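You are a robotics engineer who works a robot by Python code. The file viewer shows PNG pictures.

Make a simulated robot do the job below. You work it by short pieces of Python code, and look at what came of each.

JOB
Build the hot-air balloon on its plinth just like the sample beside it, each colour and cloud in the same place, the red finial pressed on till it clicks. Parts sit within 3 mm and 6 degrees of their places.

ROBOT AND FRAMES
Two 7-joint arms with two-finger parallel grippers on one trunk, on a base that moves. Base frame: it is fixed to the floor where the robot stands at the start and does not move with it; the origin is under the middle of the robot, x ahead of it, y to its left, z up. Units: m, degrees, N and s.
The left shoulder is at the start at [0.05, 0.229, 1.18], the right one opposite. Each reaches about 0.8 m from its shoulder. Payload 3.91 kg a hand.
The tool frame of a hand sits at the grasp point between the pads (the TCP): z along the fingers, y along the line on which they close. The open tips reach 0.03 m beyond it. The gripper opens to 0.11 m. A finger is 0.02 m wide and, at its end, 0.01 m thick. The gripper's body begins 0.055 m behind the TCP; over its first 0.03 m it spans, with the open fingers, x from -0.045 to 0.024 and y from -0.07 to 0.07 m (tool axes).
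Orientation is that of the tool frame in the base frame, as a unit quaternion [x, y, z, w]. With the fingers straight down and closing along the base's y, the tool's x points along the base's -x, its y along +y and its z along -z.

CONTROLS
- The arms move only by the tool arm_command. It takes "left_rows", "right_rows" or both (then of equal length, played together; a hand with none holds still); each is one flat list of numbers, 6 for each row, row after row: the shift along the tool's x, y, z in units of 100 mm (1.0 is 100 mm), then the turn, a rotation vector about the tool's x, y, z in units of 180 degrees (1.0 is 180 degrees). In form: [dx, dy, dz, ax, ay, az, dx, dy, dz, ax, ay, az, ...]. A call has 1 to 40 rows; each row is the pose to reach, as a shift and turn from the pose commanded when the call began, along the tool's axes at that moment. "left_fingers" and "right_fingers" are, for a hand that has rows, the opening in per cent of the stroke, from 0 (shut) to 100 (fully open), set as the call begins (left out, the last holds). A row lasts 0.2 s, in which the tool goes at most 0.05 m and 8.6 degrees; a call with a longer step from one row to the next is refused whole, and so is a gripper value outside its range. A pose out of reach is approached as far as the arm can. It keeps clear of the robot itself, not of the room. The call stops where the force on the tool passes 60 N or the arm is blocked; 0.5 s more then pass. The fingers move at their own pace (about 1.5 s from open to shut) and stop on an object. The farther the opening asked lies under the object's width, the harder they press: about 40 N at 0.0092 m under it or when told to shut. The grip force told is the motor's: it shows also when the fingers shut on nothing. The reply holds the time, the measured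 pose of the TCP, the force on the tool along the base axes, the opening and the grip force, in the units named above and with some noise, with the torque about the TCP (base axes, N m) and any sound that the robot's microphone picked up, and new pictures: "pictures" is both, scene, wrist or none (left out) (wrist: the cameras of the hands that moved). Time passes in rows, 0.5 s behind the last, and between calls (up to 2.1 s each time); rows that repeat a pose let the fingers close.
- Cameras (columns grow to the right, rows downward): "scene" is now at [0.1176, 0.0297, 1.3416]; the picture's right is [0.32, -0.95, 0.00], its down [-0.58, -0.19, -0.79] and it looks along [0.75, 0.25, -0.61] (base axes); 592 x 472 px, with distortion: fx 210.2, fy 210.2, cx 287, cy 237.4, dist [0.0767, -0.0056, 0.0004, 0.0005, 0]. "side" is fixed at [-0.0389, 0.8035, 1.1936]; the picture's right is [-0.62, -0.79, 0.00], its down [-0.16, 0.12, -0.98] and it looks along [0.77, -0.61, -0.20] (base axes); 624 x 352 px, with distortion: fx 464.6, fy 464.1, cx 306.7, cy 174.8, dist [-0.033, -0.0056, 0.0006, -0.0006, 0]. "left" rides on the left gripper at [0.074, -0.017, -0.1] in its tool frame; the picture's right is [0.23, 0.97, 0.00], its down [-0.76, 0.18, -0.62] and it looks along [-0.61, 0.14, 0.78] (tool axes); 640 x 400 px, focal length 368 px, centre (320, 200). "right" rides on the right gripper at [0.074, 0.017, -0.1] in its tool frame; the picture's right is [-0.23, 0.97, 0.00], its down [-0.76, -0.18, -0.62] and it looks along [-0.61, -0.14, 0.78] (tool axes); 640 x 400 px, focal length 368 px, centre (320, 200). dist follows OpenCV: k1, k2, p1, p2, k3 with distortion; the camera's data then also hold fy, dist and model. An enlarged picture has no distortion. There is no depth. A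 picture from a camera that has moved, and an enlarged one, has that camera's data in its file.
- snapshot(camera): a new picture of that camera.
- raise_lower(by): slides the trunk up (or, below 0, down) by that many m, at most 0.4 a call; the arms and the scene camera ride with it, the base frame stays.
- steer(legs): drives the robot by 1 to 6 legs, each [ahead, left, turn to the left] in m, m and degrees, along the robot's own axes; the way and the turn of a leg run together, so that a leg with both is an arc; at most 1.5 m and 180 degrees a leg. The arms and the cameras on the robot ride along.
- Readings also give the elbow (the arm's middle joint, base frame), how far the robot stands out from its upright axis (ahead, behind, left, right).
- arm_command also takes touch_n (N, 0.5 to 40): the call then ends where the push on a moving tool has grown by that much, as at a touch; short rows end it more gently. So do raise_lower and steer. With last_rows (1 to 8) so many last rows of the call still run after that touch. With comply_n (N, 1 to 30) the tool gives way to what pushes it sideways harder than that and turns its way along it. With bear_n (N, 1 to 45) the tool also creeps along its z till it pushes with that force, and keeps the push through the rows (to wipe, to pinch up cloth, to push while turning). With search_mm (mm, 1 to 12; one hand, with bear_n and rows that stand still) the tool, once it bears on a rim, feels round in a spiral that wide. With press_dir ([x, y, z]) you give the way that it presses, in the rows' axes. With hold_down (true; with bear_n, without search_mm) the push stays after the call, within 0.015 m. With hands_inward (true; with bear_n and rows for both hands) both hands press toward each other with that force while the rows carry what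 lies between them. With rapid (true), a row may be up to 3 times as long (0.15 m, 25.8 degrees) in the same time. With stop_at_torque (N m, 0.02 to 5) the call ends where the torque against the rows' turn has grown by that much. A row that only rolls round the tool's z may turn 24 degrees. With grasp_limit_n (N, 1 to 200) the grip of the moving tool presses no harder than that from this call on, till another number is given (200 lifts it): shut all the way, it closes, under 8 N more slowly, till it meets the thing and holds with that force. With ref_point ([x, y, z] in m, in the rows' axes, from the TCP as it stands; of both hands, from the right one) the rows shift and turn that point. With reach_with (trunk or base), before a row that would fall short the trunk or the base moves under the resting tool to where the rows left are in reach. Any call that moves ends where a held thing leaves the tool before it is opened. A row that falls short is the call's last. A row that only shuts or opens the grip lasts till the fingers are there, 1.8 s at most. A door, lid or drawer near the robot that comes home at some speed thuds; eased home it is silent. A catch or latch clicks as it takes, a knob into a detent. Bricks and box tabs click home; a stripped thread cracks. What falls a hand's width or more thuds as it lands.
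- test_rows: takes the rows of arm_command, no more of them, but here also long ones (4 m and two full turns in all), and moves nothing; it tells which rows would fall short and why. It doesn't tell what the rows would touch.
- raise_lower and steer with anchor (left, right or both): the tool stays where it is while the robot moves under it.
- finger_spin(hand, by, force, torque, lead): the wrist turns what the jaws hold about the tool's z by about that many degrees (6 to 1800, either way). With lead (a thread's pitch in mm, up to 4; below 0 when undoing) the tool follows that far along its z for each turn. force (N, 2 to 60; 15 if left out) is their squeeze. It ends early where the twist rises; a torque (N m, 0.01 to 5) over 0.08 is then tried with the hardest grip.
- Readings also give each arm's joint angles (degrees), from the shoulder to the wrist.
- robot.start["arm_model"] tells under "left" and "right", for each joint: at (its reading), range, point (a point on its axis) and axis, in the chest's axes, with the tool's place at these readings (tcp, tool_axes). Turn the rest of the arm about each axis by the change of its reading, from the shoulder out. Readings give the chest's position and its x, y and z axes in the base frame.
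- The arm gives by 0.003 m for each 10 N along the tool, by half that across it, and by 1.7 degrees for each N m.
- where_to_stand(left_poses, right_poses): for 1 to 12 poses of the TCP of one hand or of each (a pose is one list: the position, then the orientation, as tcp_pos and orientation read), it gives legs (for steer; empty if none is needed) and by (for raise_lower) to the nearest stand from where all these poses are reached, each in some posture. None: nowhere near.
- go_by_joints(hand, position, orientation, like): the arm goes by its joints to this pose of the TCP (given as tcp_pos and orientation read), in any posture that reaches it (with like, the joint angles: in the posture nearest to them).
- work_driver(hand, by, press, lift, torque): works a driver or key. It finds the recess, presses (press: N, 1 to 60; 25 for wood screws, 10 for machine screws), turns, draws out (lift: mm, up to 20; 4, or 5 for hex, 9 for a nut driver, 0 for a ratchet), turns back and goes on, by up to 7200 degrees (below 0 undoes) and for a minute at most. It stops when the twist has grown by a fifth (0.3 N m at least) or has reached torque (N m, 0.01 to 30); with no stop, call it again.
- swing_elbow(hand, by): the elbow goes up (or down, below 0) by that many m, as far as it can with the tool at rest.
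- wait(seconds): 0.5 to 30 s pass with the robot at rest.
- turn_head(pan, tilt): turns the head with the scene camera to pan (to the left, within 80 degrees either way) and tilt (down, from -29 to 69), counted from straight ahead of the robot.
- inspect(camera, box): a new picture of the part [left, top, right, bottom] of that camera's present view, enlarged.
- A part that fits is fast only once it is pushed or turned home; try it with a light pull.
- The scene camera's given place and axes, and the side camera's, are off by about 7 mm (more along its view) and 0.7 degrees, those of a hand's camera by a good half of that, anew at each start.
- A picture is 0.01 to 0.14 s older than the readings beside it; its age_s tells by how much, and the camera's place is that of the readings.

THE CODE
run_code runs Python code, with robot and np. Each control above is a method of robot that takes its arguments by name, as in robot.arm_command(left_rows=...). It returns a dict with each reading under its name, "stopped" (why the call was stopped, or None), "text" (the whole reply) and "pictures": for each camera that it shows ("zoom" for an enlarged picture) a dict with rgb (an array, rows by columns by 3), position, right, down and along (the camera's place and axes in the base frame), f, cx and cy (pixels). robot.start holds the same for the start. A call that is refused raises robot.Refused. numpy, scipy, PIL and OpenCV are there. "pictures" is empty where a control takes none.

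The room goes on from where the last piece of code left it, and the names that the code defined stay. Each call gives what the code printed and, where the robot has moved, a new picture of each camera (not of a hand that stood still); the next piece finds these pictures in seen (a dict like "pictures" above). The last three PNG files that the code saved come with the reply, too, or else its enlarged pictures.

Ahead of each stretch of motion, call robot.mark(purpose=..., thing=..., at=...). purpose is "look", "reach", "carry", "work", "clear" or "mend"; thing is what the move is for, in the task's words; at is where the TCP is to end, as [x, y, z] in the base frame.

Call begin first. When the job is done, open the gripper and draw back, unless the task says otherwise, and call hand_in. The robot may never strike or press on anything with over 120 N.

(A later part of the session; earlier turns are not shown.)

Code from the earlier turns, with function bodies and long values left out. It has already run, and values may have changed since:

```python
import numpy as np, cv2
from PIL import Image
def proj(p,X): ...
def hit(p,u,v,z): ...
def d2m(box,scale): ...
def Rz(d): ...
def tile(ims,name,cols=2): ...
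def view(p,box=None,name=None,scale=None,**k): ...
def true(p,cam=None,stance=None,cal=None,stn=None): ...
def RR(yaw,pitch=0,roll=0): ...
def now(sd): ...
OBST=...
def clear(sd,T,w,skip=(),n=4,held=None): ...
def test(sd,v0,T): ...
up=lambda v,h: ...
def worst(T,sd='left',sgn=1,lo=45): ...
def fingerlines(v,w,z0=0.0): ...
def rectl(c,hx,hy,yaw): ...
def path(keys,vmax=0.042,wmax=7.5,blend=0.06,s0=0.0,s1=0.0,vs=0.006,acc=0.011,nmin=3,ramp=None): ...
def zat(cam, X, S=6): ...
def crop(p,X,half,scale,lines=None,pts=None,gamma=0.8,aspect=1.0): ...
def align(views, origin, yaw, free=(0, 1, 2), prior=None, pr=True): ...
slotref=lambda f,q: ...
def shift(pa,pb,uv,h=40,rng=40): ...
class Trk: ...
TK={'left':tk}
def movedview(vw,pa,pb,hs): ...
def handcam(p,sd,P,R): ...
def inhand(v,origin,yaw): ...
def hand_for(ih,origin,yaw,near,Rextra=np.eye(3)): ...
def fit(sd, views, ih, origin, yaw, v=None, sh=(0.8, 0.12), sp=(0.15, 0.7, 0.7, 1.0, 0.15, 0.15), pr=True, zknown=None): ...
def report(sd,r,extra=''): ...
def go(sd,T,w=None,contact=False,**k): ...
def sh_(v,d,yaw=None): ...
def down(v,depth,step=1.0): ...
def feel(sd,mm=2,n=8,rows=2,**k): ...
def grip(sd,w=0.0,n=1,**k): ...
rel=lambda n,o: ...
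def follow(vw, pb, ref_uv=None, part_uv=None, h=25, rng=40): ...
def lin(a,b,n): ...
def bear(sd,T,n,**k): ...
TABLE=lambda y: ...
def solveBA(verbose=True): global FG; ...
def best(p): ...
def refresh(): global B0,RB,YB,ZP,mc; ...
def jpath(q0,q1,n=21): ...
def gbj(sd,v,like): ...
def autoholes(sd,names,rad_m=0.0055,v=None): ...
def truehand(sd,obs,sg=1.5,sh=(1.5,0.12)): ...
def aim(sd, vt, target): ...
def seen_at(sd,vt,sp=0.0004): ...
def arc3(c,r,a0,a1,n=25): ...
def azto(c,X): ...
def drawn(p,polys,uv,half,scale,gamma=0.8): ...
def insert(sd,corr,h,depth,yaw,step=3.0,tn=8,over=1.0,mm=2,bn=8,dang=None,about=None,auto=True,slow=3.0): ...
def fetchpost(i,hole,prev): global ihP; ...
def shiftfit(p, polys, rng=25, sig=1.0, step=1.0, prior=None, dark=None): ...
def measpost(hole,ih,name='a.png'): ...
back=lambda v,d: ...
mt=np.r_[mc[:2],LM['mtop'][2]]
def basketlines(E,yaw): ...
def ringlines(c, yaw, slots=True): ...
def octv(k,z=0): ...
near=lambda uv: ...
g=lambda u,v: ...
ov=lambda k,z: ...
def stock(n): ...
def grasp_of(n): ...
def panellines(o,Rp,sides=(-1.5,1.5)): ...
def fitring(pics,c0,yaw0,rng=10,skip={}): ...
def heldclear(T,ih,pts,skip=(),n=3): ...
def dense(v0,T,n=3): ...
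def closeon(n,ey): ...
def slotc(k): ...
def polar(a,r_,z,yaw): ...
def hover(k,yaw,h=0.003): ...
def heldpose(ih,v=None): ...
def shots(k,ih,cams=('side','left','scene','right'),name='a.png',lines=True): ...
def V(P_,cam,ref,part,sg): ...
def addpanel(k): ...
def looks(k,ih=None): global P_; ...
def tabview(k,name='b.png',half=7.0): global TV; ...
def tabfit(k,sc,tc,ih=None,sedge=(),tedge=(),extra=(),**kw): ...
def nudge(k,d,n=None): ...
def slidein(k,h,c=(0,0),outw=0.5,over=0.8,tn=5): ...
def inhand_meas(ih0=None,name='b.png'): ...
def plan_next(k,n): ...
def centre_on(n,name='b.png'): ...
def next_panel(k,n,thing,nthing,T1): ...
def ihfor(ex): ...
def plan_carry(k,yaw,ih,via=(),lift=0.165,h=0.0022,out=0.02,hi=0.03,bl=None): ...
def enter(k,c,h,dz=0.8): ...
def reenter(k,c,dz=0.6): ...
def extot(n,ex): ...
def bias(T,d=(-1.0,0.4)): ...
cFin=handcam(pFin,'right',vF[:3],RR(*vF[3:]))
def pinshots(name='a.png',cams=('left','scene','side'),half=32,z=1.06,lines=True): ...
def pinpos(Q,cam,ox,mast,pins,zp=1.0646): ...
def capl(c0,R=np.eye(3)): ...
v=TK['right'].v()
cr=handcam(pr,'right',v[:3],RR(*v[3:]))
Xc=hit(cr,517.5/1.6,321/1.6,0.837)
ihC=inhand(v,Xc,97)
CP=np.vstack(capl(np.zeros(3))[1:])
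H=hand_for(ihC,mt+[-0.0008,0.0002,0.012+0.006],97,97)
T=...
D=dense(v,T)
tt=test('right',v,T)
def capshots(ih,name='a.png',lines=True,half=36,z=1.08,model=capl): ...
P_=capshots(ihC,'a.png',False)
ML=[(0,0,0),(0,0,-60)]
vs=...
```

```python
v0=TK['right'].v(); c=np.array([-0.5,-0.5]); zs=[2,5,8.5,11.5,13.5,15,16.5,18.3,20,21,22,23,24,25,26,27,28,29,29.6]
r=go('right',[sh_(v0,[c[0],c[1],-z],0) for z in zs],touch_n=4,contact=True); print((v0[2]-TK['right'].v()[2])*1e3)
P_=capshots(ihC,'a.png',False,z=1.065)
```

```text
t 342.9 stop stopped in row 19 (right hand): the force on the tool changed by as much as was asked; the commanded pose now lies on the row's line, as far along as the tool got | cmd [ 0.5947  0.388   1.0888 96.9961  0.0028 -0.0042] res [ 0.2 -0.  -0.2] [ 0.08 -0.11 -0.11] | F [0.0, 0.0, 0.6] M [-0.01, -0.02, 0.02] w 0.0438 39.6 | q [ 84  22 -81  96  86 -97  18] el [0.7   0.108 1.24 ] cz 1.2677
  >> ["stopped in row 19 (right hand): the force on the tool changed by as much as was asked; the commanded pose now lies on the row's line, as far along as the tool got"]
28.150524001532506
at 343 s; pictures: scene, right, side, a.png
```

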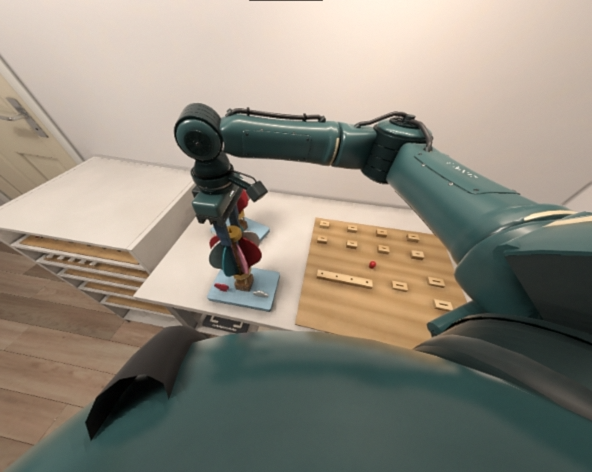

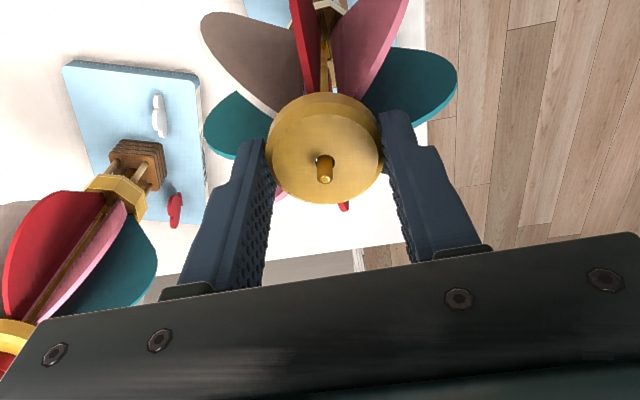

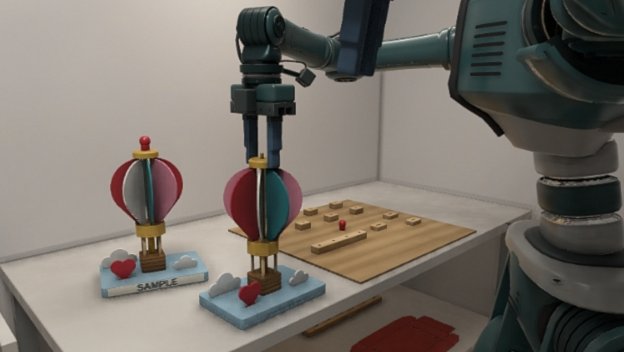

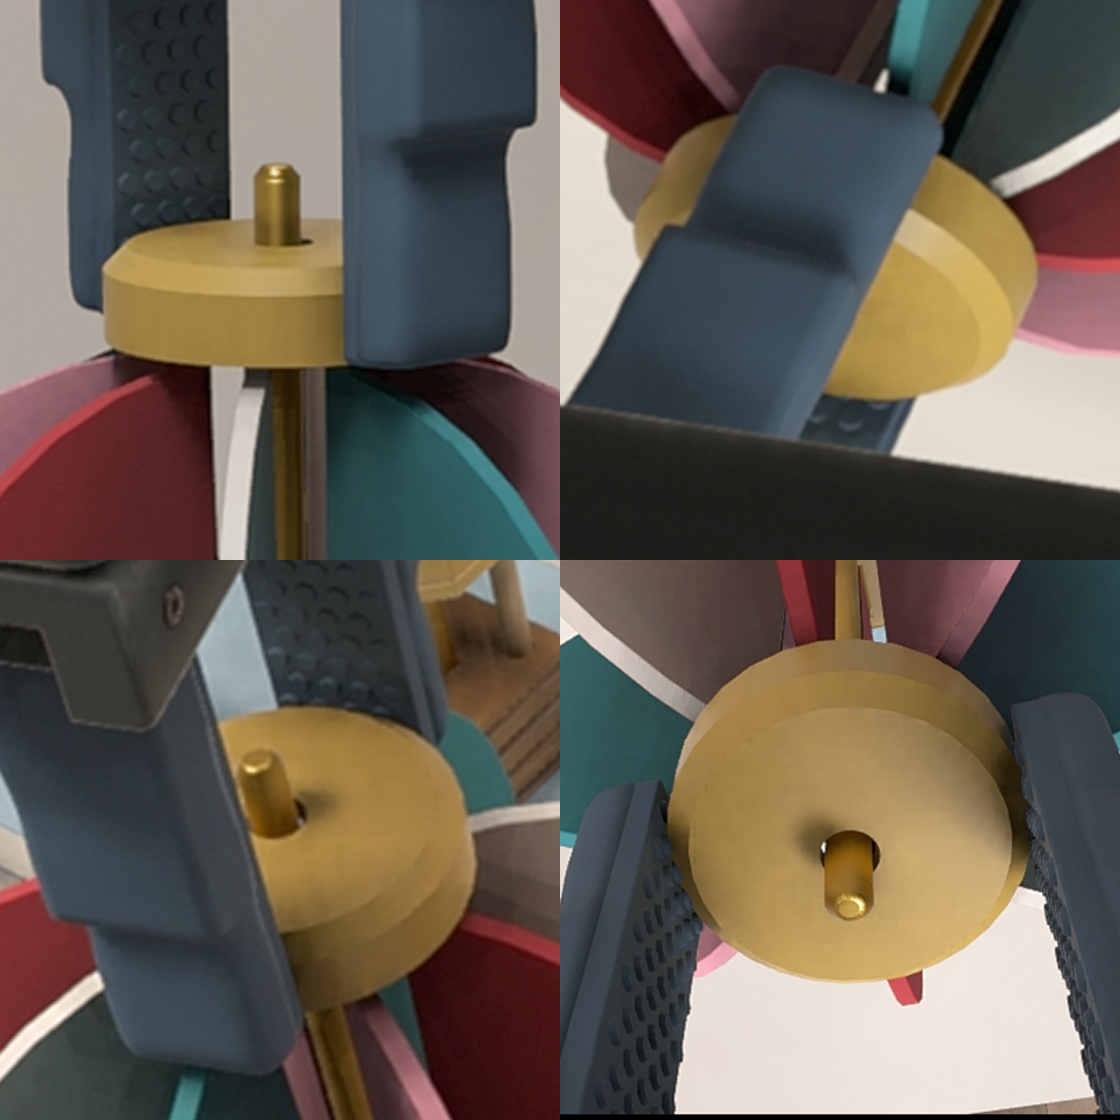

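```python
Xf=hit(cFin,477/1.5,297/1.5,0.8397); print(Xf, hit(cFin,418/1.5,190/1.5,0.8244))
o,Rp=heldpose(ihC); OBST['capP']=np.vstack(capl(o)); v0=TK['right'].v()
GF=np.array([Xf[0],Xf[1],0.8244+0.0055+0.030,97,0,0])
a=v0.copy(); a[2]=1.125
Ta=np.vstack([[v0]*3,path([v0,a],s0=0.006,vs=0.008,acc=0.014)])
Tb=path([a,a+[0.03,-0.075,0.01,0,0,0],up(GF,0.10),up(GF,0.012)],blend=[0.04,0.07],s1=0.01,vs=0.009,acc=0.014)
print(len(Ta),len(Tb),clear('right',dense(v0,Ta),0.056,n=4),clear('right',dense(a,Tb),0.036,n=8)); print(test('right',v0,np.vstack([Ta[3:],Tb,[GF]])))
```

```text
[0.7871 0.0276 0.8397] [0.787  0.0276 0.8244]
7 17 ['capP-tip 5', 'pan0-tip 6', 'pan4-tip 7', 'pan7-tip 11'] ['fin-tip 5', 'board-tip 18', 'mast-tip 22', 'capP-tip 26', 'rack-tip 30', 'pan0-tip 31', 'pan4-tip 31', 'pan7-tip 31']
every row is in reach
at 343 s; pictures: scene, side
```

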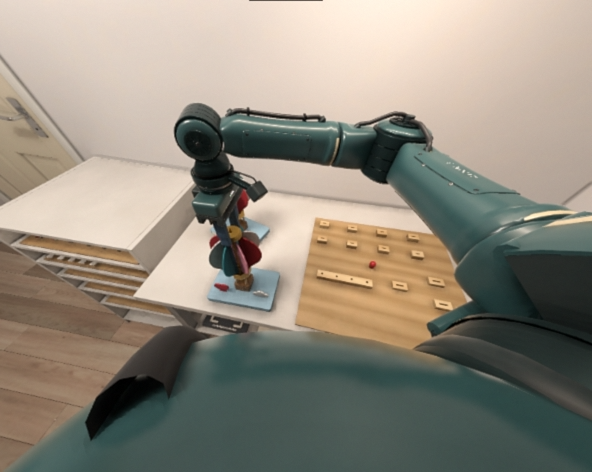

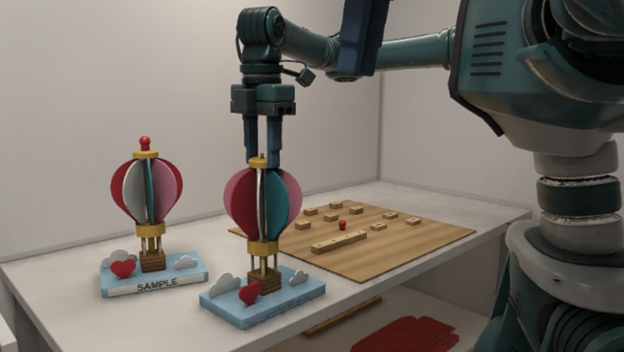

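```python
robot.mark(purpose='clear',thing='yellow cap',at=[float(x) for x in a[:3]])
r=go('right',Ta,w=0.056); assert r['right_grip_width']>0.052
robot.mark(purpose='reach',thing='red finial',at=[float(x) for x in GF[:3]])
r=go('right',Tb,w=0.036)
def finl(c0,R=np.eye(3)):
    t=np.linspace(0,2*np.pi,49); C=np.c_[np.cos(t),np.sin(t),0*t]
    return [c0+(C*r_+[0,0,z])@R.T for r_,z in [(0.00775,0),(0.00775,0.009),(0.00995,0.0132),(0.00995,0.0175),(0.0075,0.0225)]]
v=TK['right'].v(); XB=np.r_[Xf[:2],0.8244]; pr=zat('right',Xf,4); cr=handcam(pr,'right',v[:3],RR(*v[3:]))
_=view(pr,name='a.png',scale=1.6,lines=[proj(cr,l) for l in finl(XB)],grid=0)
pb=zat('side',np.r_[mt[:2],1.04],3); _=view(pb,name='b.png',scale=1.6,grid=0,gamma=0.8)
```

```text
t 344.8 stop None | cmd [ 0.5947  0.388   1.1249 96.995   0.0036 -0.0055] res [ 0.1  0.  -0.3] [ 0.1  -0.11 -0.11] | F [-0.4, 0.1, -0.1] M [0.0, -0.01, 0.0] w 0.0558 0.1 | q [  88   22  -78   95   89 -101   18] el [0.698 0.109 1.261] cz 1.2678
t 348.5 stop None | cmd [ 0.787   0.0275  0.8718 96.9985  0.     -0.0002] res [-1.  -1.  -0.4] [ 0.01 -0.07 -0.09] | F [-0.4, 0.4, -0.1] M [-0.01, -0.03, 0.01] w 0.0358 0.1 | q [ 58  79 -93  99  77 -58 -32] el [ 0.664 -0.194  1.224] cz 1.2671
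at 349 s; pictures: scene, right, side, a.png, b.png
```

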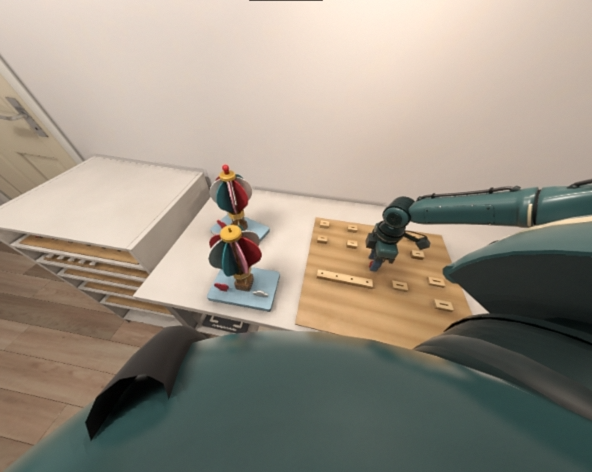

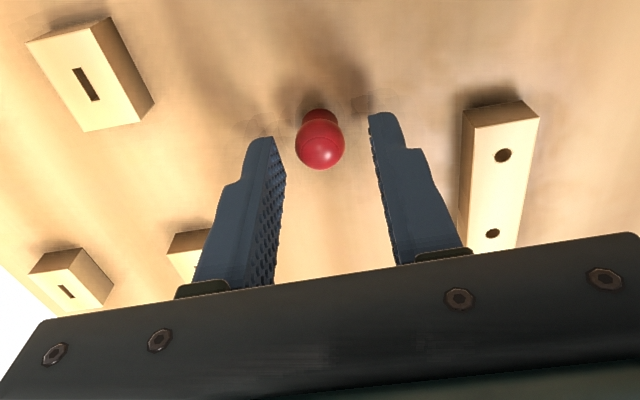

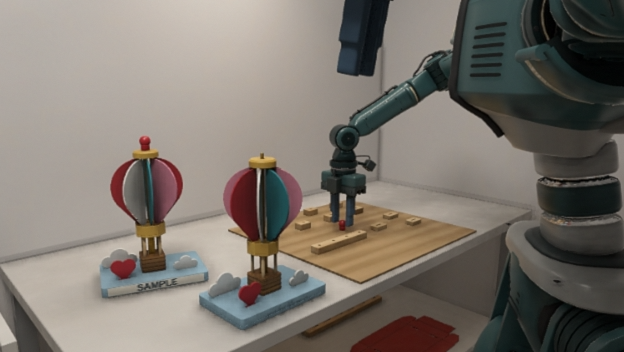

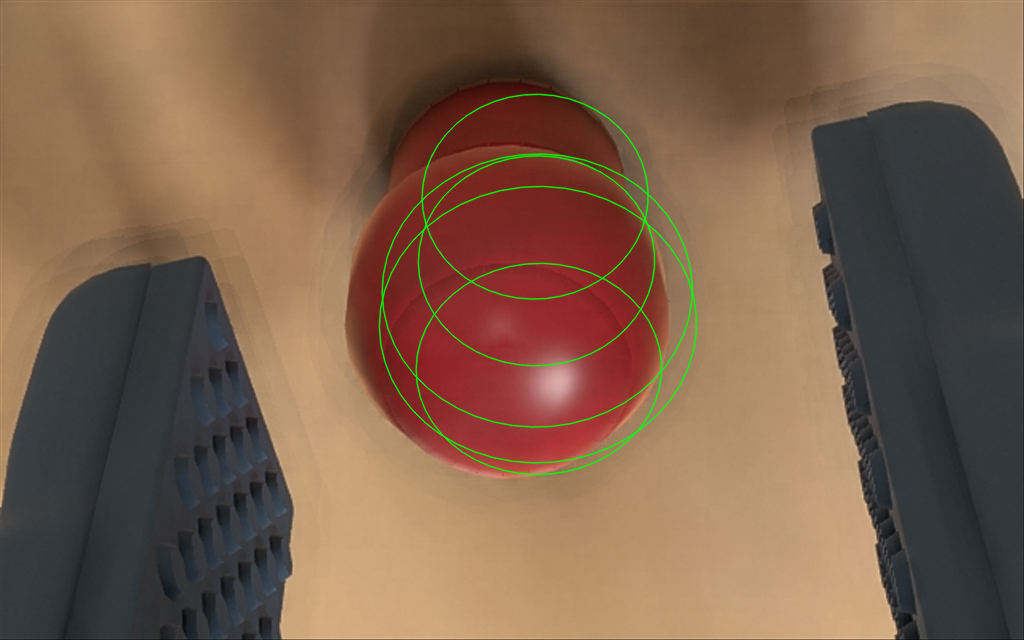

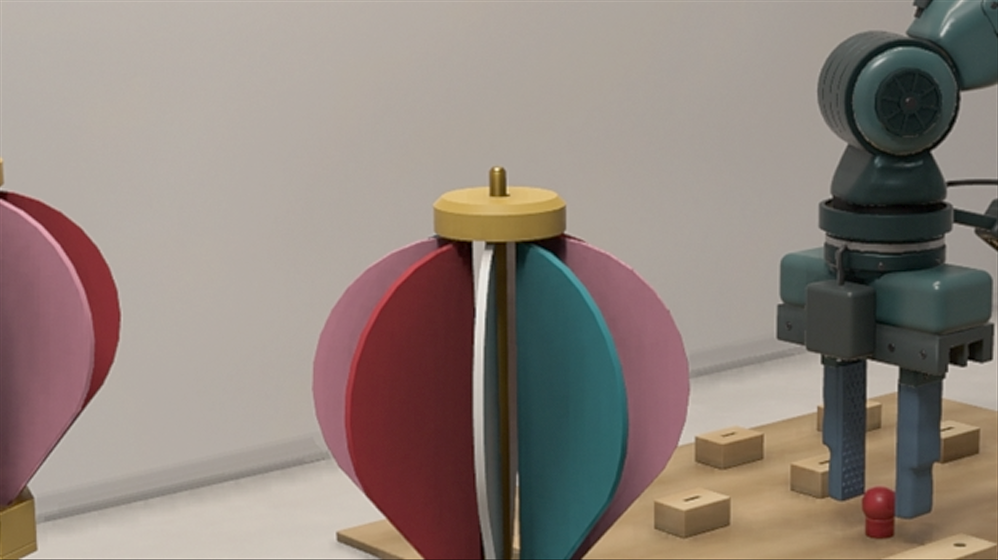

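```python
Xf2=hit(cr,508/1.6,306/1.6,0.8398); print(Xf2-Xf, proj(cr,np.r_[Xf[:2],0.8398])*1.6)
G=GF.copy(); G[:2]=v[:2]+0.9*(Xf2[:2]-v[:2])
r=go('right',lin(v,G,4),touch_n=6)
r=grip('right',0.0,grasp_limit_n=50); OBST.pop('fin',None)
v=TK['right'].v(); XB=np.r_[v[:2],0.8244]; pr=zat('right',Xf,4); cr=handcam(pr,'right',v[:3],RR(*v[3:]))
_=view(pr,name='a.png',scale=1.6,lines=[proj(cr,l) for l in finl(XB)],grid=0)
ps=zat('side',Xf); a_,fa=crop(ps,Xf,70,7,lines=None); Image.fromarray(a_).save('b.png')
```

```text
[ 0.0018 -0.0007  0.0001] [[537.0888 313.012 ]]
t 349.7 stop None | cmd [ 0.7887  0.0269  0.8597 96.9988  0.0001 -0.0007] res [ 0.4 -1.1 -0.5] [ 0.03 -0.05 -0.12] | F [-0.7, -0.2, 0.3] M [0.04, -0.05, 0.02] w 0.0358 0.0 | q [ 57  78 -93  97  77 -56 -32] el [ 0.666 -0.188  1.221] cz 1.2671
t 350.5 stop None | cmd [ 0.7887  0.0269  0.8597 96.9988  0.0001 -0.0007]  | F [0.0, 0.3, 1.0] M [-0.01, 0.01, 0.01] w 0.0184 40.0 | q [ 57  78 -93  97  77 -56 -32] el [ 0.666 -0.188  1.221] cz 1.2671
at 351 s; pictures: scene, right, side, a.png, b.png
```

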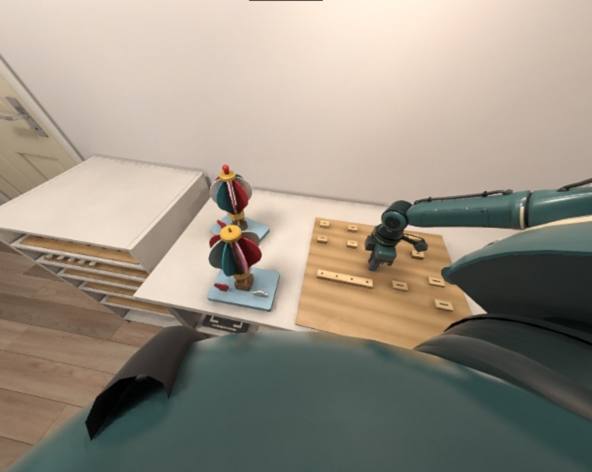

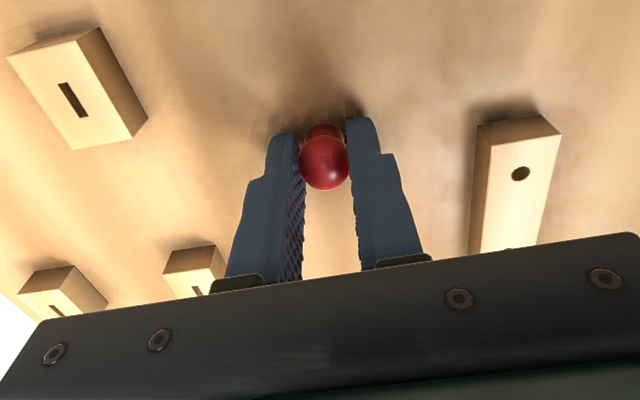

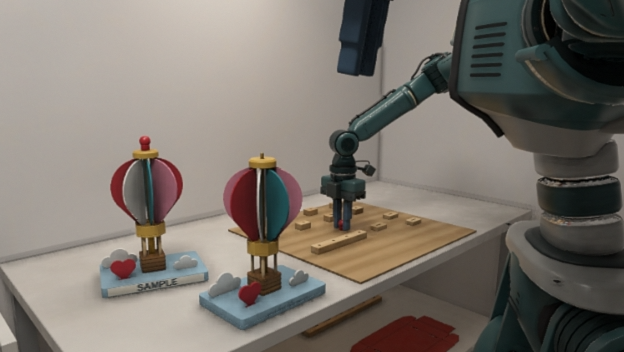

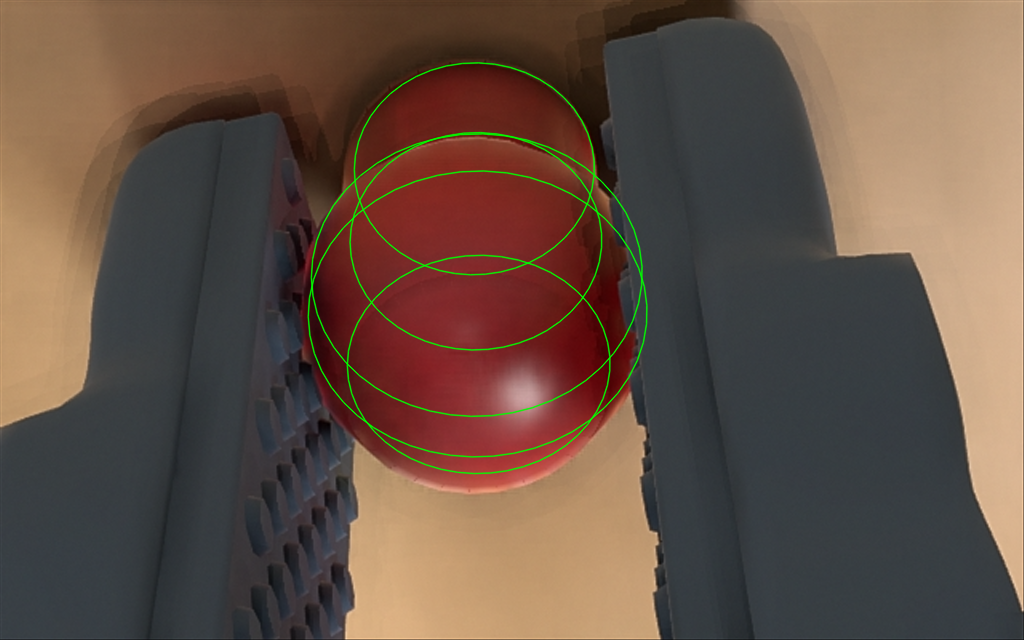

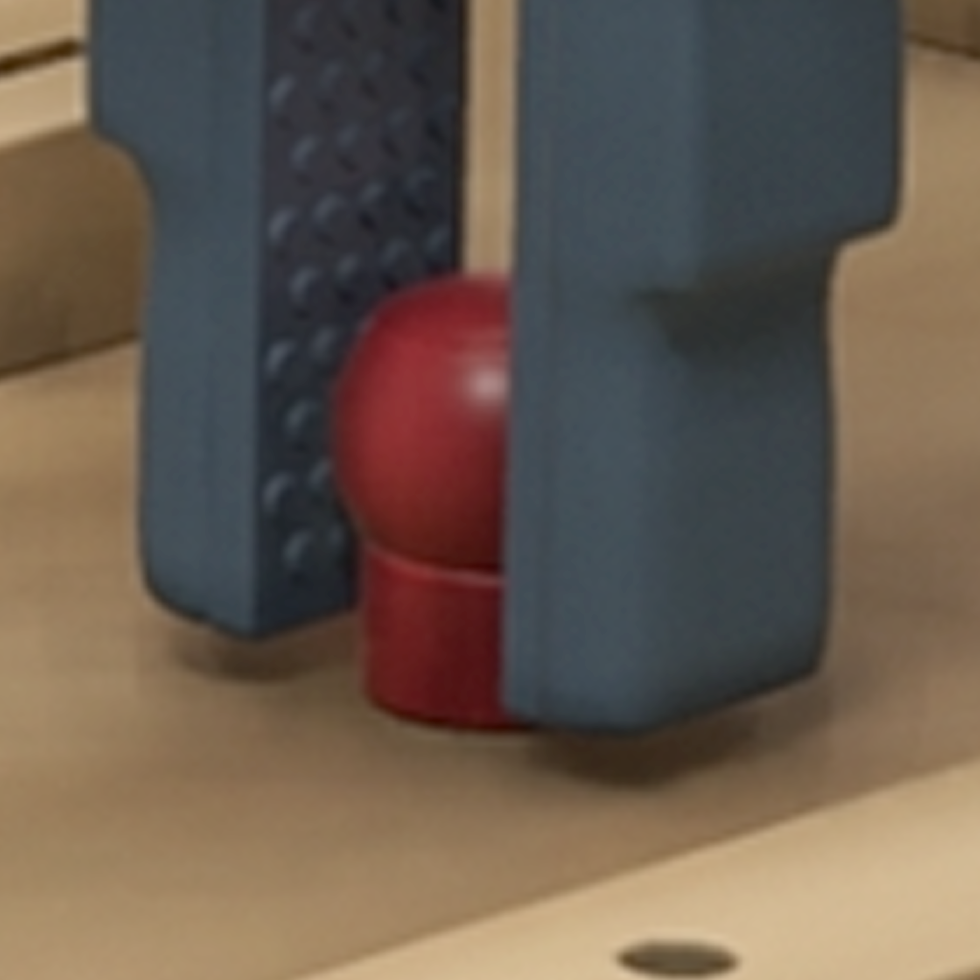

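```python
ihF=(np.array([0.0005,-0.0002,0.0335]),RR(*v[3:]).T@Rz(97)); FP=np.vstack(finl(np.zeros(3)))
H=hand_for(ihF,mt+[-0.0012,-0.0004,0.006],97,97)
T=path([v,up(v,0.10),np.r_[mt[0]+0.04,mt[1]-0.10,1.14,97,0,0],up(H,0.02),H],blend=[0.06,0.07,0.02],s0=0.005,s1=0.006,vs=0.006,acc=0.014)
D=dense(v,T); print(len(T),clear('right',D,0.02,n=5),heldclear(D[9:],ihF,FP,n=5)); tt=test('right',v,T); print(tt); assert 'every row' in tt
robot.mark(purpose='carry',thing='red finial',at=[float(H[0]),float(H[1]),float(H[2]-0.008)])
r=go('right',T)
capshots(ihF,'b.png',half=24,z=1.085,model=finl); P_=capshots(ihF,'a.png',False,half=24,z=1.085)
```

```text
18 ['board-tip 8', 'mast-tip 11', 'capP-tip 20', 'pan4-tip 24', 'pan7-tip 24'] ['mast 7', 'capP 17', 'pan4 21', 'pan3 21', 'pan5 21']
every row is in reach
t 354.5 stop None | cmd [ 0.5945  0.3891  1.1187 96.9984  0.0011 -0.0011] res [-0.2  0.3  0.3] [ 0.11 -0.02 -0.05] | F [0.3, -0.1, -0.3] M [0.02, 0.05, -0.02] w 0.0184 39.6 | q [ 89  22 -81  95  90 -98  18] el [0.7   0.114 1.265] cz 1.2675
at 354 s; pictures: scene, right, side, b.png, a.png
```

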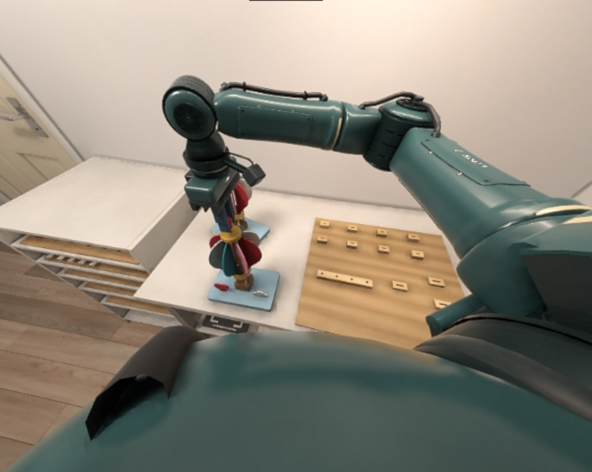

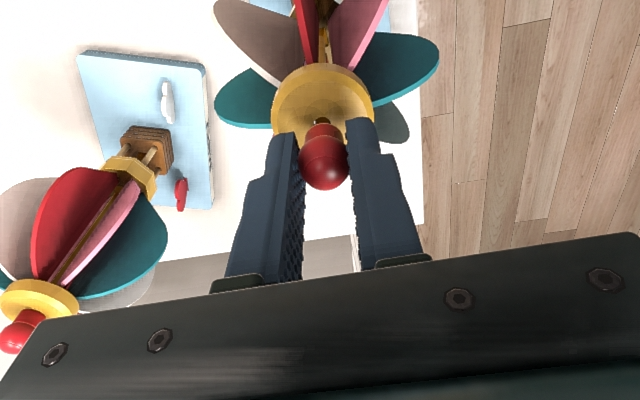

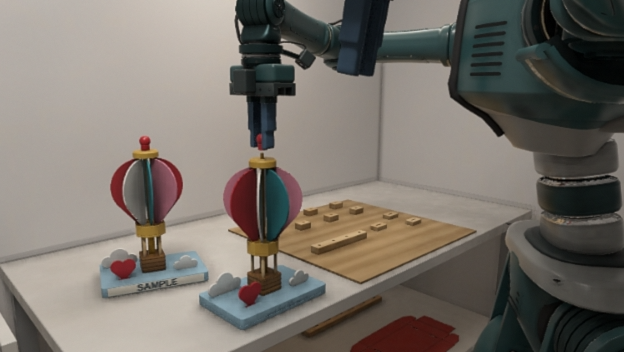

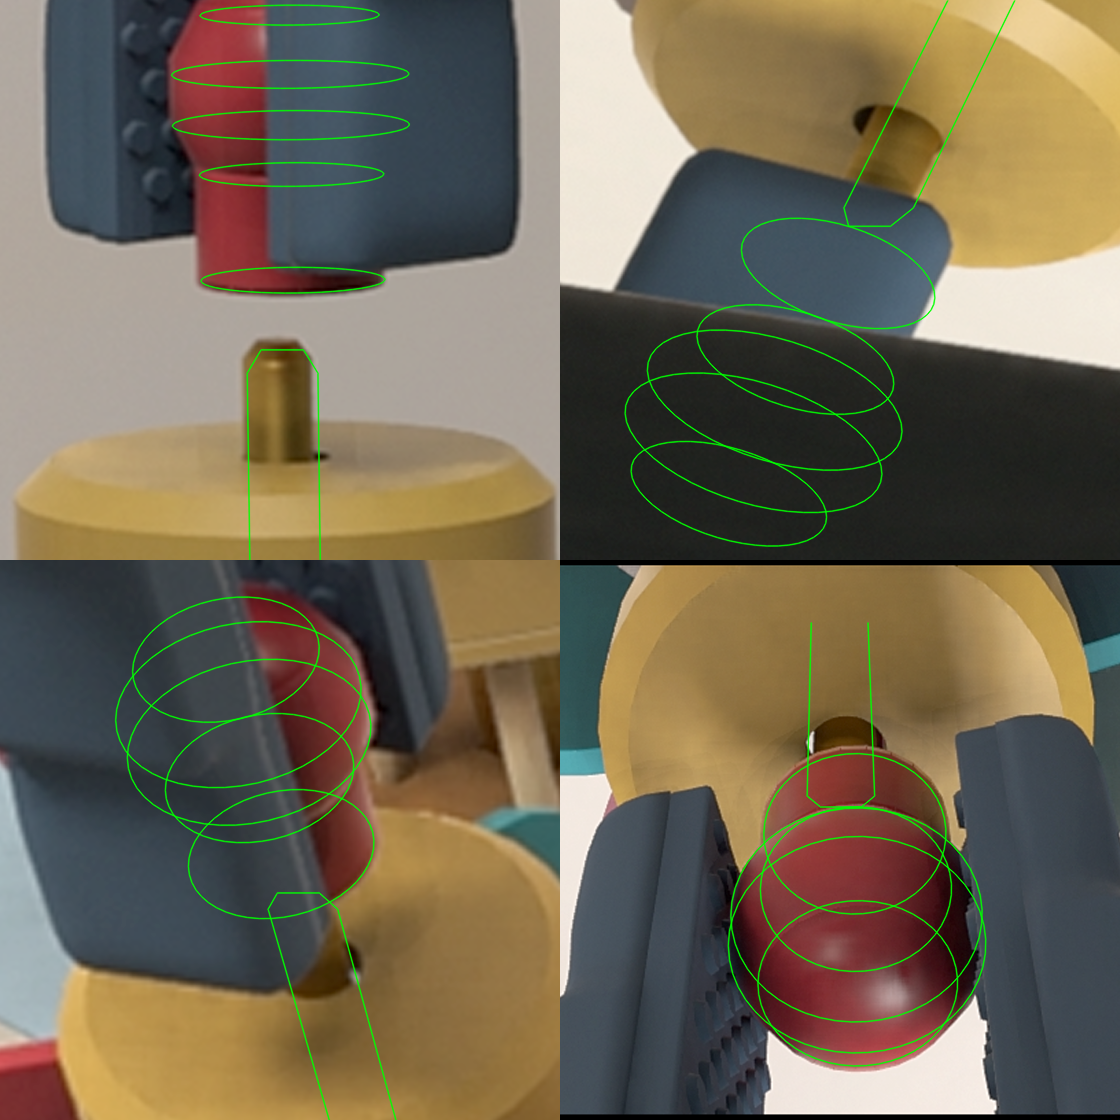

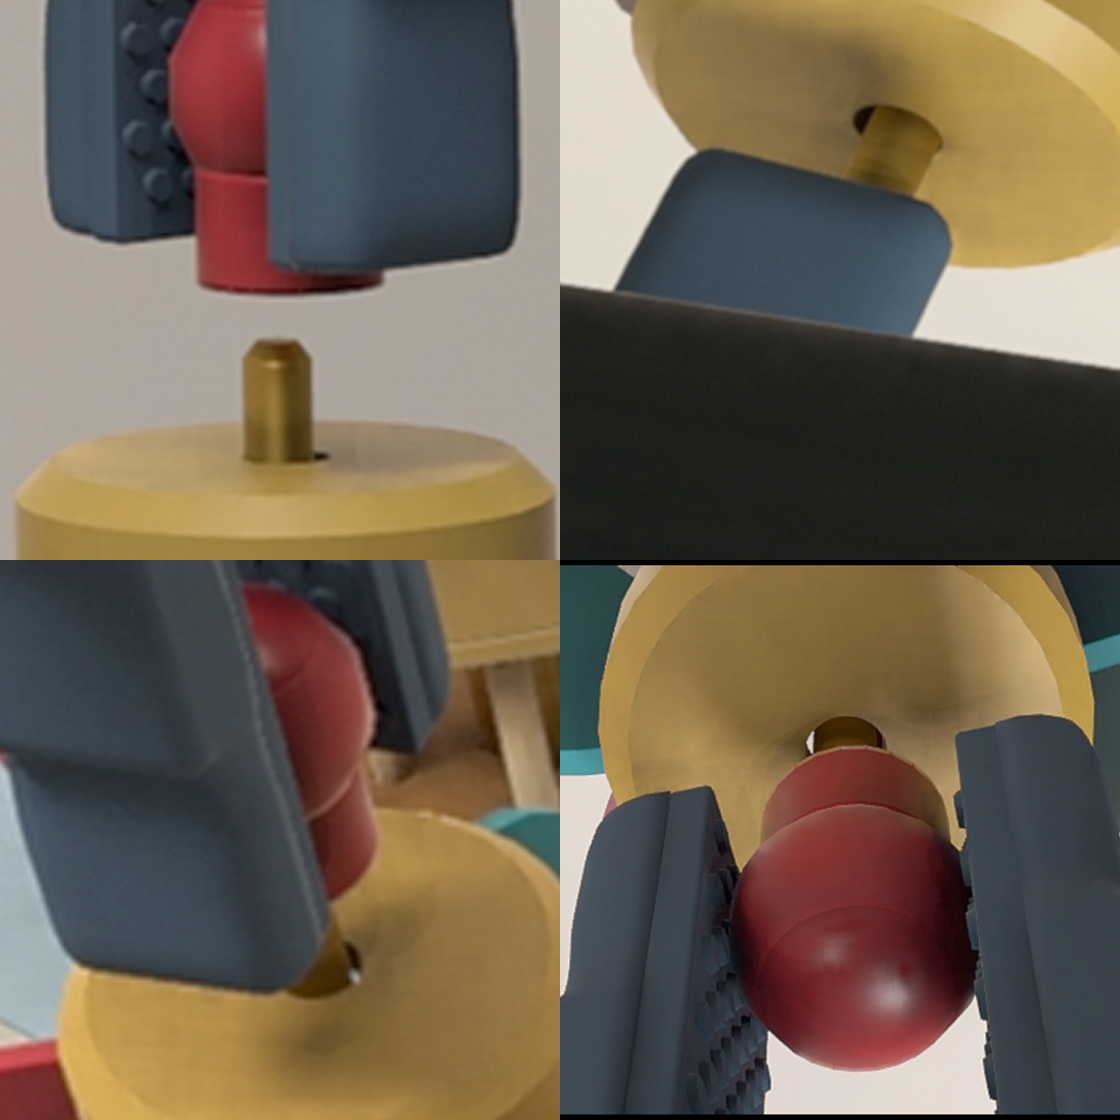

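```python
vs=[V(P_,'side',[((0,0,0),(277,343)),(ML,(278.5,455))],[((0,0,0),(291,280))],0.7),
    V(P_,'right',[(ML,(847,740))],[((0,0,0),(855.5,825))],1.0),
    V(P_,'scene',[(ML,(313,962))],[((0,0,0),(285,848))],2.0)]
d,ih2,vt=fit('right',vs[:2],ihF,mt,0,sp=(0.5,0.3,0.5,0.1,0.1,0.1),sh=(1.5,0.12))
d,ih2,vt=fit('right',vs,ihF,mt,0,sp=(0.5,0.3,0.5,0.1,0.1,0.1),sh=(1.5,0.12))
```

```text
offset [-0.7  -1.04  5.4  -0.   -0.   97.  ] +- [0.16 0.28 0.27 0.18 0.18 0.16] | rms 0.41 max 1.4 hand [ 0.66  0.06 -0.2   0.   -0.    0.  ] part [-0.69  0.23 -0.48 -0.   -0.    0.  ]
offset [-0.7  -1.03  5.41 -0.   -0.   97.  ] +- [0.16 0.27 0.27 0.18 0.18 0.16] | rms 0.38 max 1.4 hand [ 0.66  0.07 -0.19  0.   -0.   -0.  ] part [-0.69  0.23 -0.48 -0.   -0.   -0.  ]
at 354 s; pictures: none, as the robot has not moved
```

```python
v0=TK['right'].v(); vH=v0.copy(); c=np.array([0.55,1.25]); L=[np.r_[c*0.7,-1.0]]+[np.r_[c,-z] for z in [2.4,3.8,5,6.2,7.4,8.6,9.8,11,12,13,14,15,16]]
r=go('right',[sh_(v0,x,0) for x in L],touch_n=4,contact=True); print((v0[2]-TK['right'].v()[2])*1e3); print(r['text'])
P_=capshots(ihF,'a.png',False,half=24,z=1.08)
```

```text
t 357.9 stop stopped in row 14 (right hand): the force on the tool changed by as much as was asked; the commanded pose now lies on the row's line, as far along as the tool got | cmd [ 0.5951  0.3904  1.105  96.9978  0.0019 -0.0018] res [ 0.2 -0.1 -0.5] [ 0.09 -0.05 -0.06] | F [0.1, 0.0, 0.2] M [0.03, 0.06, 0.02] w 0.0184 39.2 | q [ 88  22 -83  95  89 -96  18] el [0.699 0.11  1.262] cz 1.2698
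  >> ["stopped in row 14 (right hand): the force on the tool changed by as much as was asked; the commanded pose now lies on the row's line, as far along as the tool got"]
13.709029004564721
clock: 357.9
left_tcp_pos: [0.2845, 0.4759, 1.2303]
left_orientation: [-0.145, 0.986, 0.01, 0.087]
left_ft_force: [0.0, -0.2, 0.5]
left_moment: [0.01, -0.04, 0.01]
left_grip_width: 0.0197
left_finger_force: 0.0
left_joint angles: [92.0, 64.6, -52.1, 139.7, -66.0, 107.8, -125.7]
left_elbow: [0.0348, 0.6299, 1.2881]
right_tcp_pos: [0.5957, 0.3905, 1.1035]
right_orientation: [0.748, -0.663, 0.0, -0.001]
right_ft_force: [0.1, 0.0, 0.2]
right_moment: [0.03, 0.06, 0.02]
right_grip_width: 0.0184
right_finger_force: 39.2
right_joint angles: [88.1, 22.2, -83.0, 95.0, 88.7, -96.4, 17.5]
right_elbow: [0.6992, 0.1099, 1.2625]
right joints allow a turn about the tool's z of: [150.0, -190.0]
trunk travel left (down, up): [-0.489, 0.014]
robot x, y, heading: [0.2242, 0.1257, 41.9]
stands out: [0.513, 0.295, 0.568, 0.387]
chest position: [0.2251, 0.1245, 1.2698]
chest axes: [[0.7451, 0.667, 0.0001], [-0.667, 0.7451, 0.0], [0.0, 0.0, 1.0]]
head pan, tilt: [-24.0, 48.1]
stopped in row 14 (right hand): the force on the tool changed by as much as was asked; the commanded pose now lies on the row's line, as far along as the tool got
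at 358 s; pictures: scene, right, side, a.png
```

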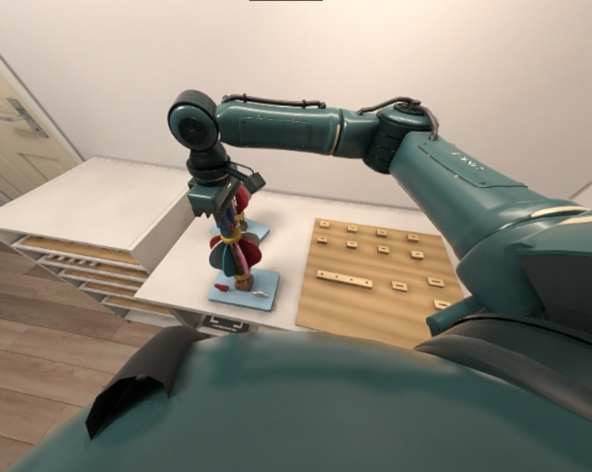

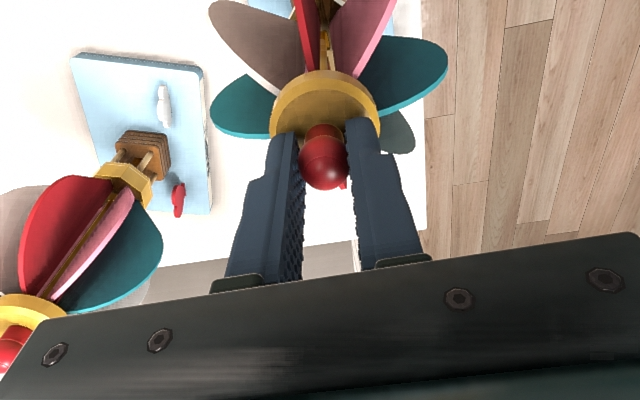

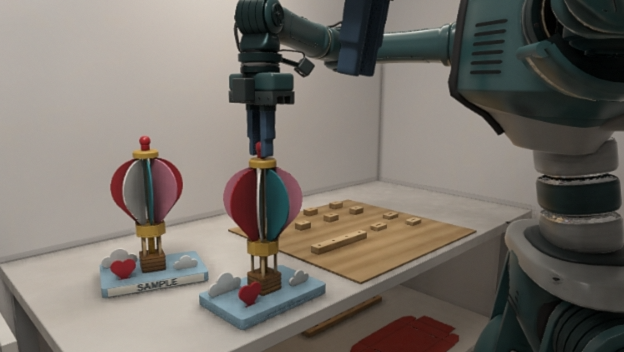

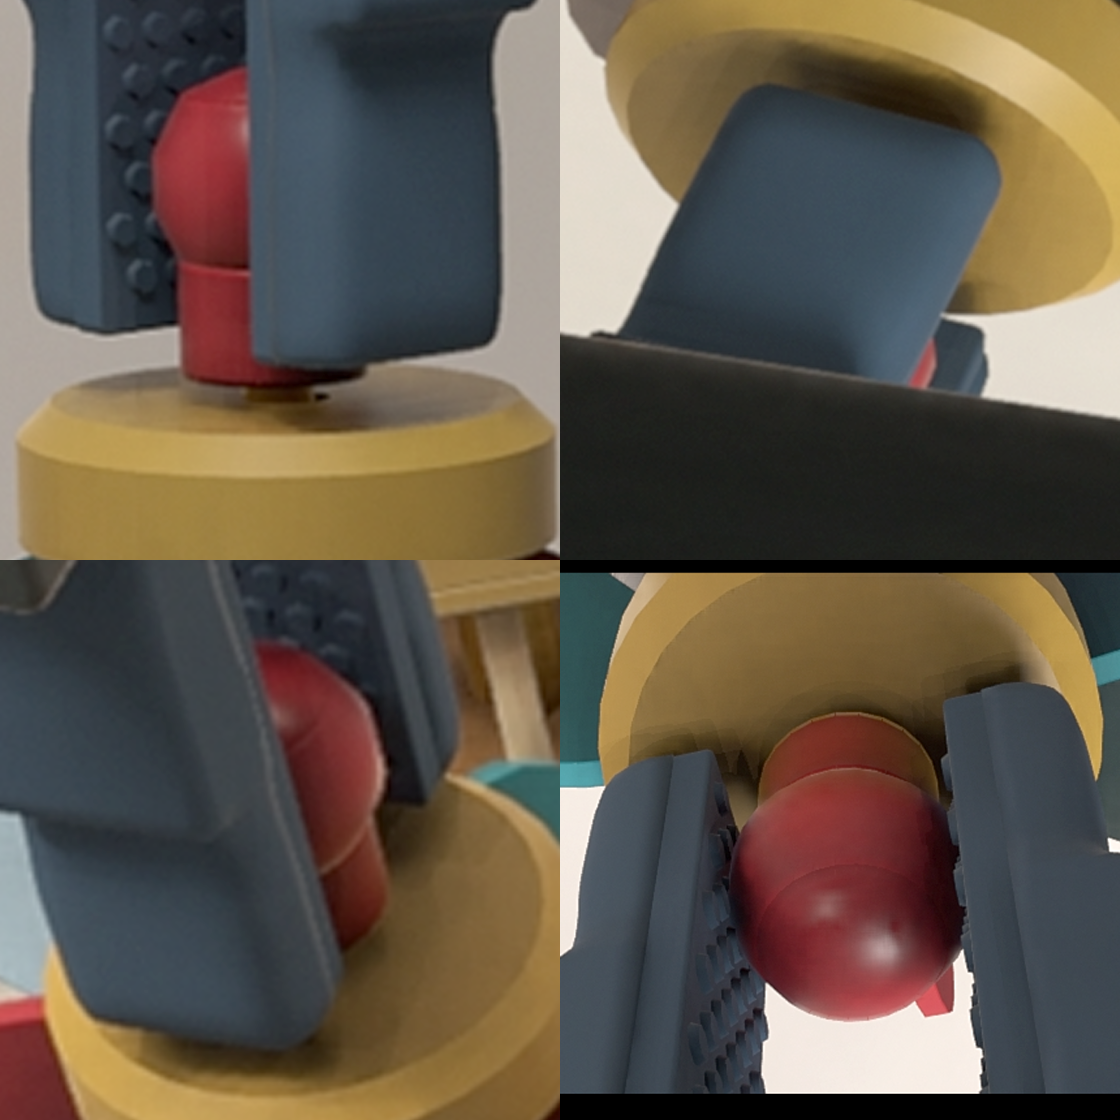

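```python
v0=TK['right'].v(); robot.mark(purpose='work',thing='red finial',at=[float(v0[0]),float(v0[1]),float(v0[2]-0.003)])
r=go('right',down(v0,9,1.0),touch_n=20,contact=True); print((v0[2]-TK['right'].v()[2])*1e3); print(r['text'][-500:])
P_=capshots(ihF,'a.png',False,half=24,z=1.08)
```

```text
t 359.9 stop None | cmd [ 0.5951  0.3904  1.0998 96.9972  0.0025 -0.0027] res [ 0.1 -1.4  7.1] [ 0.04 -0.08 -0.07] | F [1.4, -3.7, 13.8] M [-0.13, 0.07, -0.01] w 0.0184 39.3 | q [ 88  22 -83  95  88 -96  17] el [0.699 0.11  1.263] cz 1.2696
  >> ['heard: snap']
5.246491044665902
0184
right_finger_force: 39.3
right_joint angles: [87.8, 22.1, -83.0, 94.8, 88.5, -96.3, 17.4]
right_elbow: [0.6992, 0.11, 1.2632]
right joints allow a turn about the tool's z of: [150.0, -190.0]
trunk travel left (down, up): [-0.489, 0.014]
robot x, y, heading: [0.2243, 0.1257, 41.9]
stands out: [0.512, 0.295, 0.567, 0.387]
chest position: [0.2241, 0.1238, 1.2696]
chest axes: [[0.7451, 0.6669, 0.0012], [-0.6669, 0.7451, 0.0003], [-0.0007, -0.0011, 1.0]]
head pan, tilt: [-24.0, 48.1]
heard: snap
at 360 s; pictures: scene, side, a.png
```

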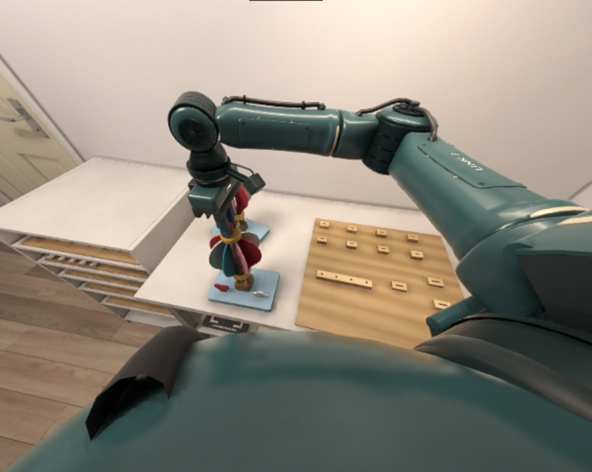

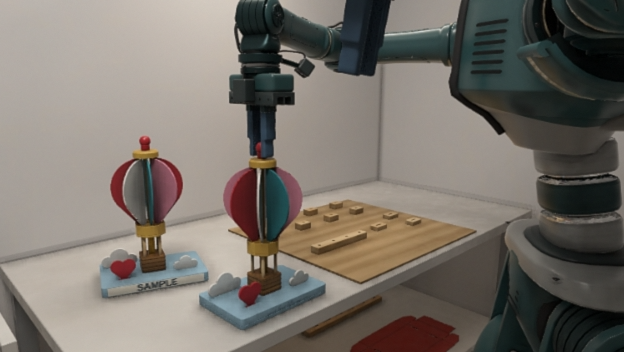

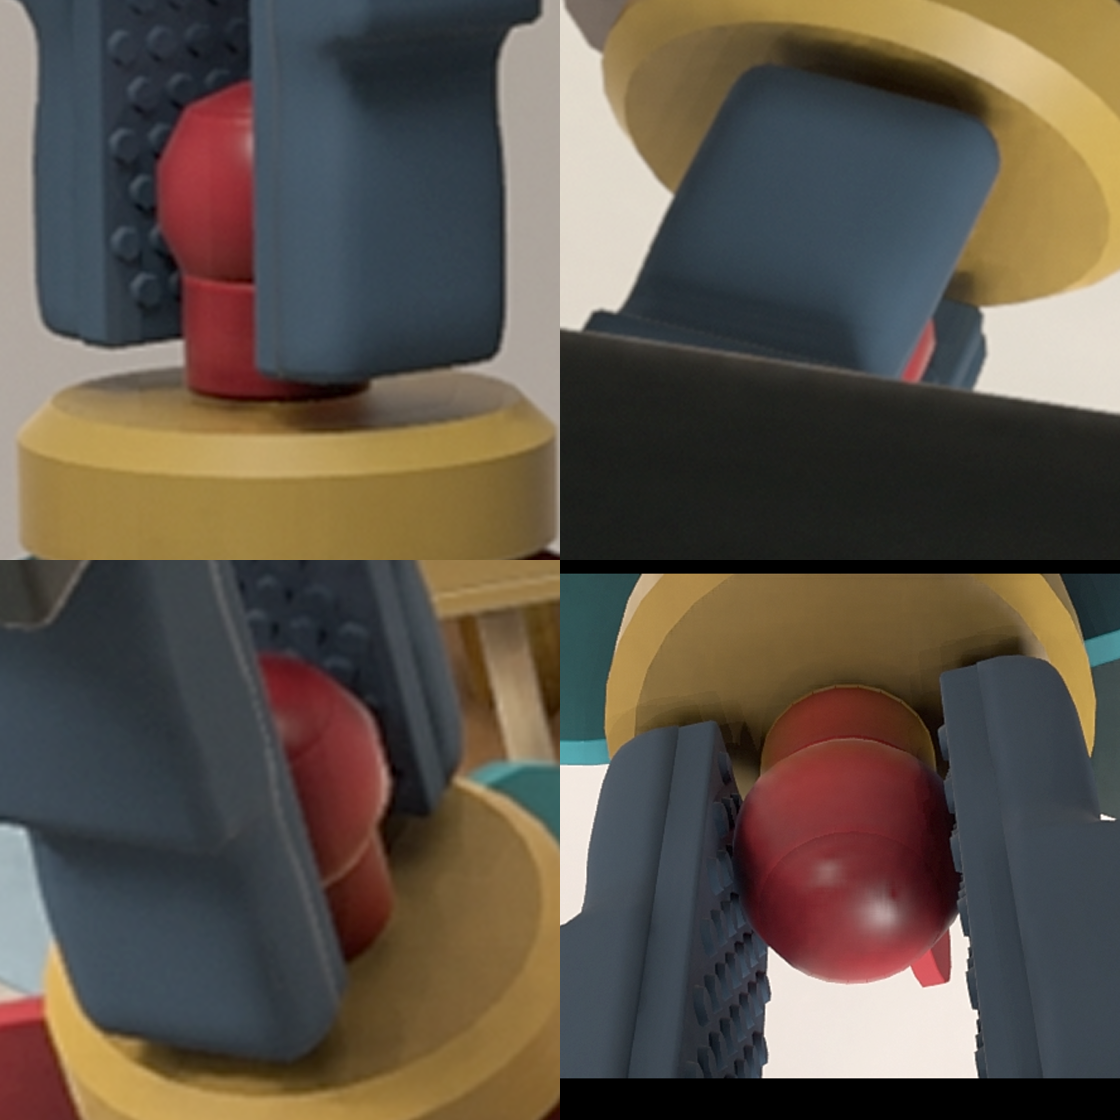

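```python
TK['right'].P=v0[:3]-[0,0,0.009]; v1=TK['right'].v()
robot.mark(purpose='work',thing='red finial',at=[float(v0[0]),float(v0[1]),float(v0[2])])
r=go('right',[sh_(v1,[0,0,z],0) for z in [3,6,8,9.2,9.8,9.8,9.8]],contact=True); print(r['text'][-300:])
P_=capshots(ihF,'a.png',False,half=24,z=1.08)
```

```text
t 361.4 stop None | cmd [ 0.5951  0.3904  1.1055 96.9971  0.0012 -0.0021] res [-0.3 -0.1 -0.9] [-0.15  0.03 -0.03] | F [0.7, -1.5, -4.6] M [-0.01, 0.02, -0.01] w 0.0184 40.2 | q [ 88  22 -83  95  89 -96  18] el [0.699 0.11  1.263] cz 1.2698
50.0, -190.0]
trunk travel left (down, up): [-0.489, 0.014]
robot x, y, heading: [0.2242, 0.1257, 41.9]
stands out: [0.513, 0.295, 0.567, 0.387]
chest position: [0.2266, 0.1249, 1.2698]
chest axes: [[0.7451, 0.667, -0.0003], [-0.667, 0.7451, 0.0002], [0.0004, 0.0, 1.0]]
head pan, tilt: [-24.0, 48.1]
at 361 s; pictures: scene, side, a.png
```

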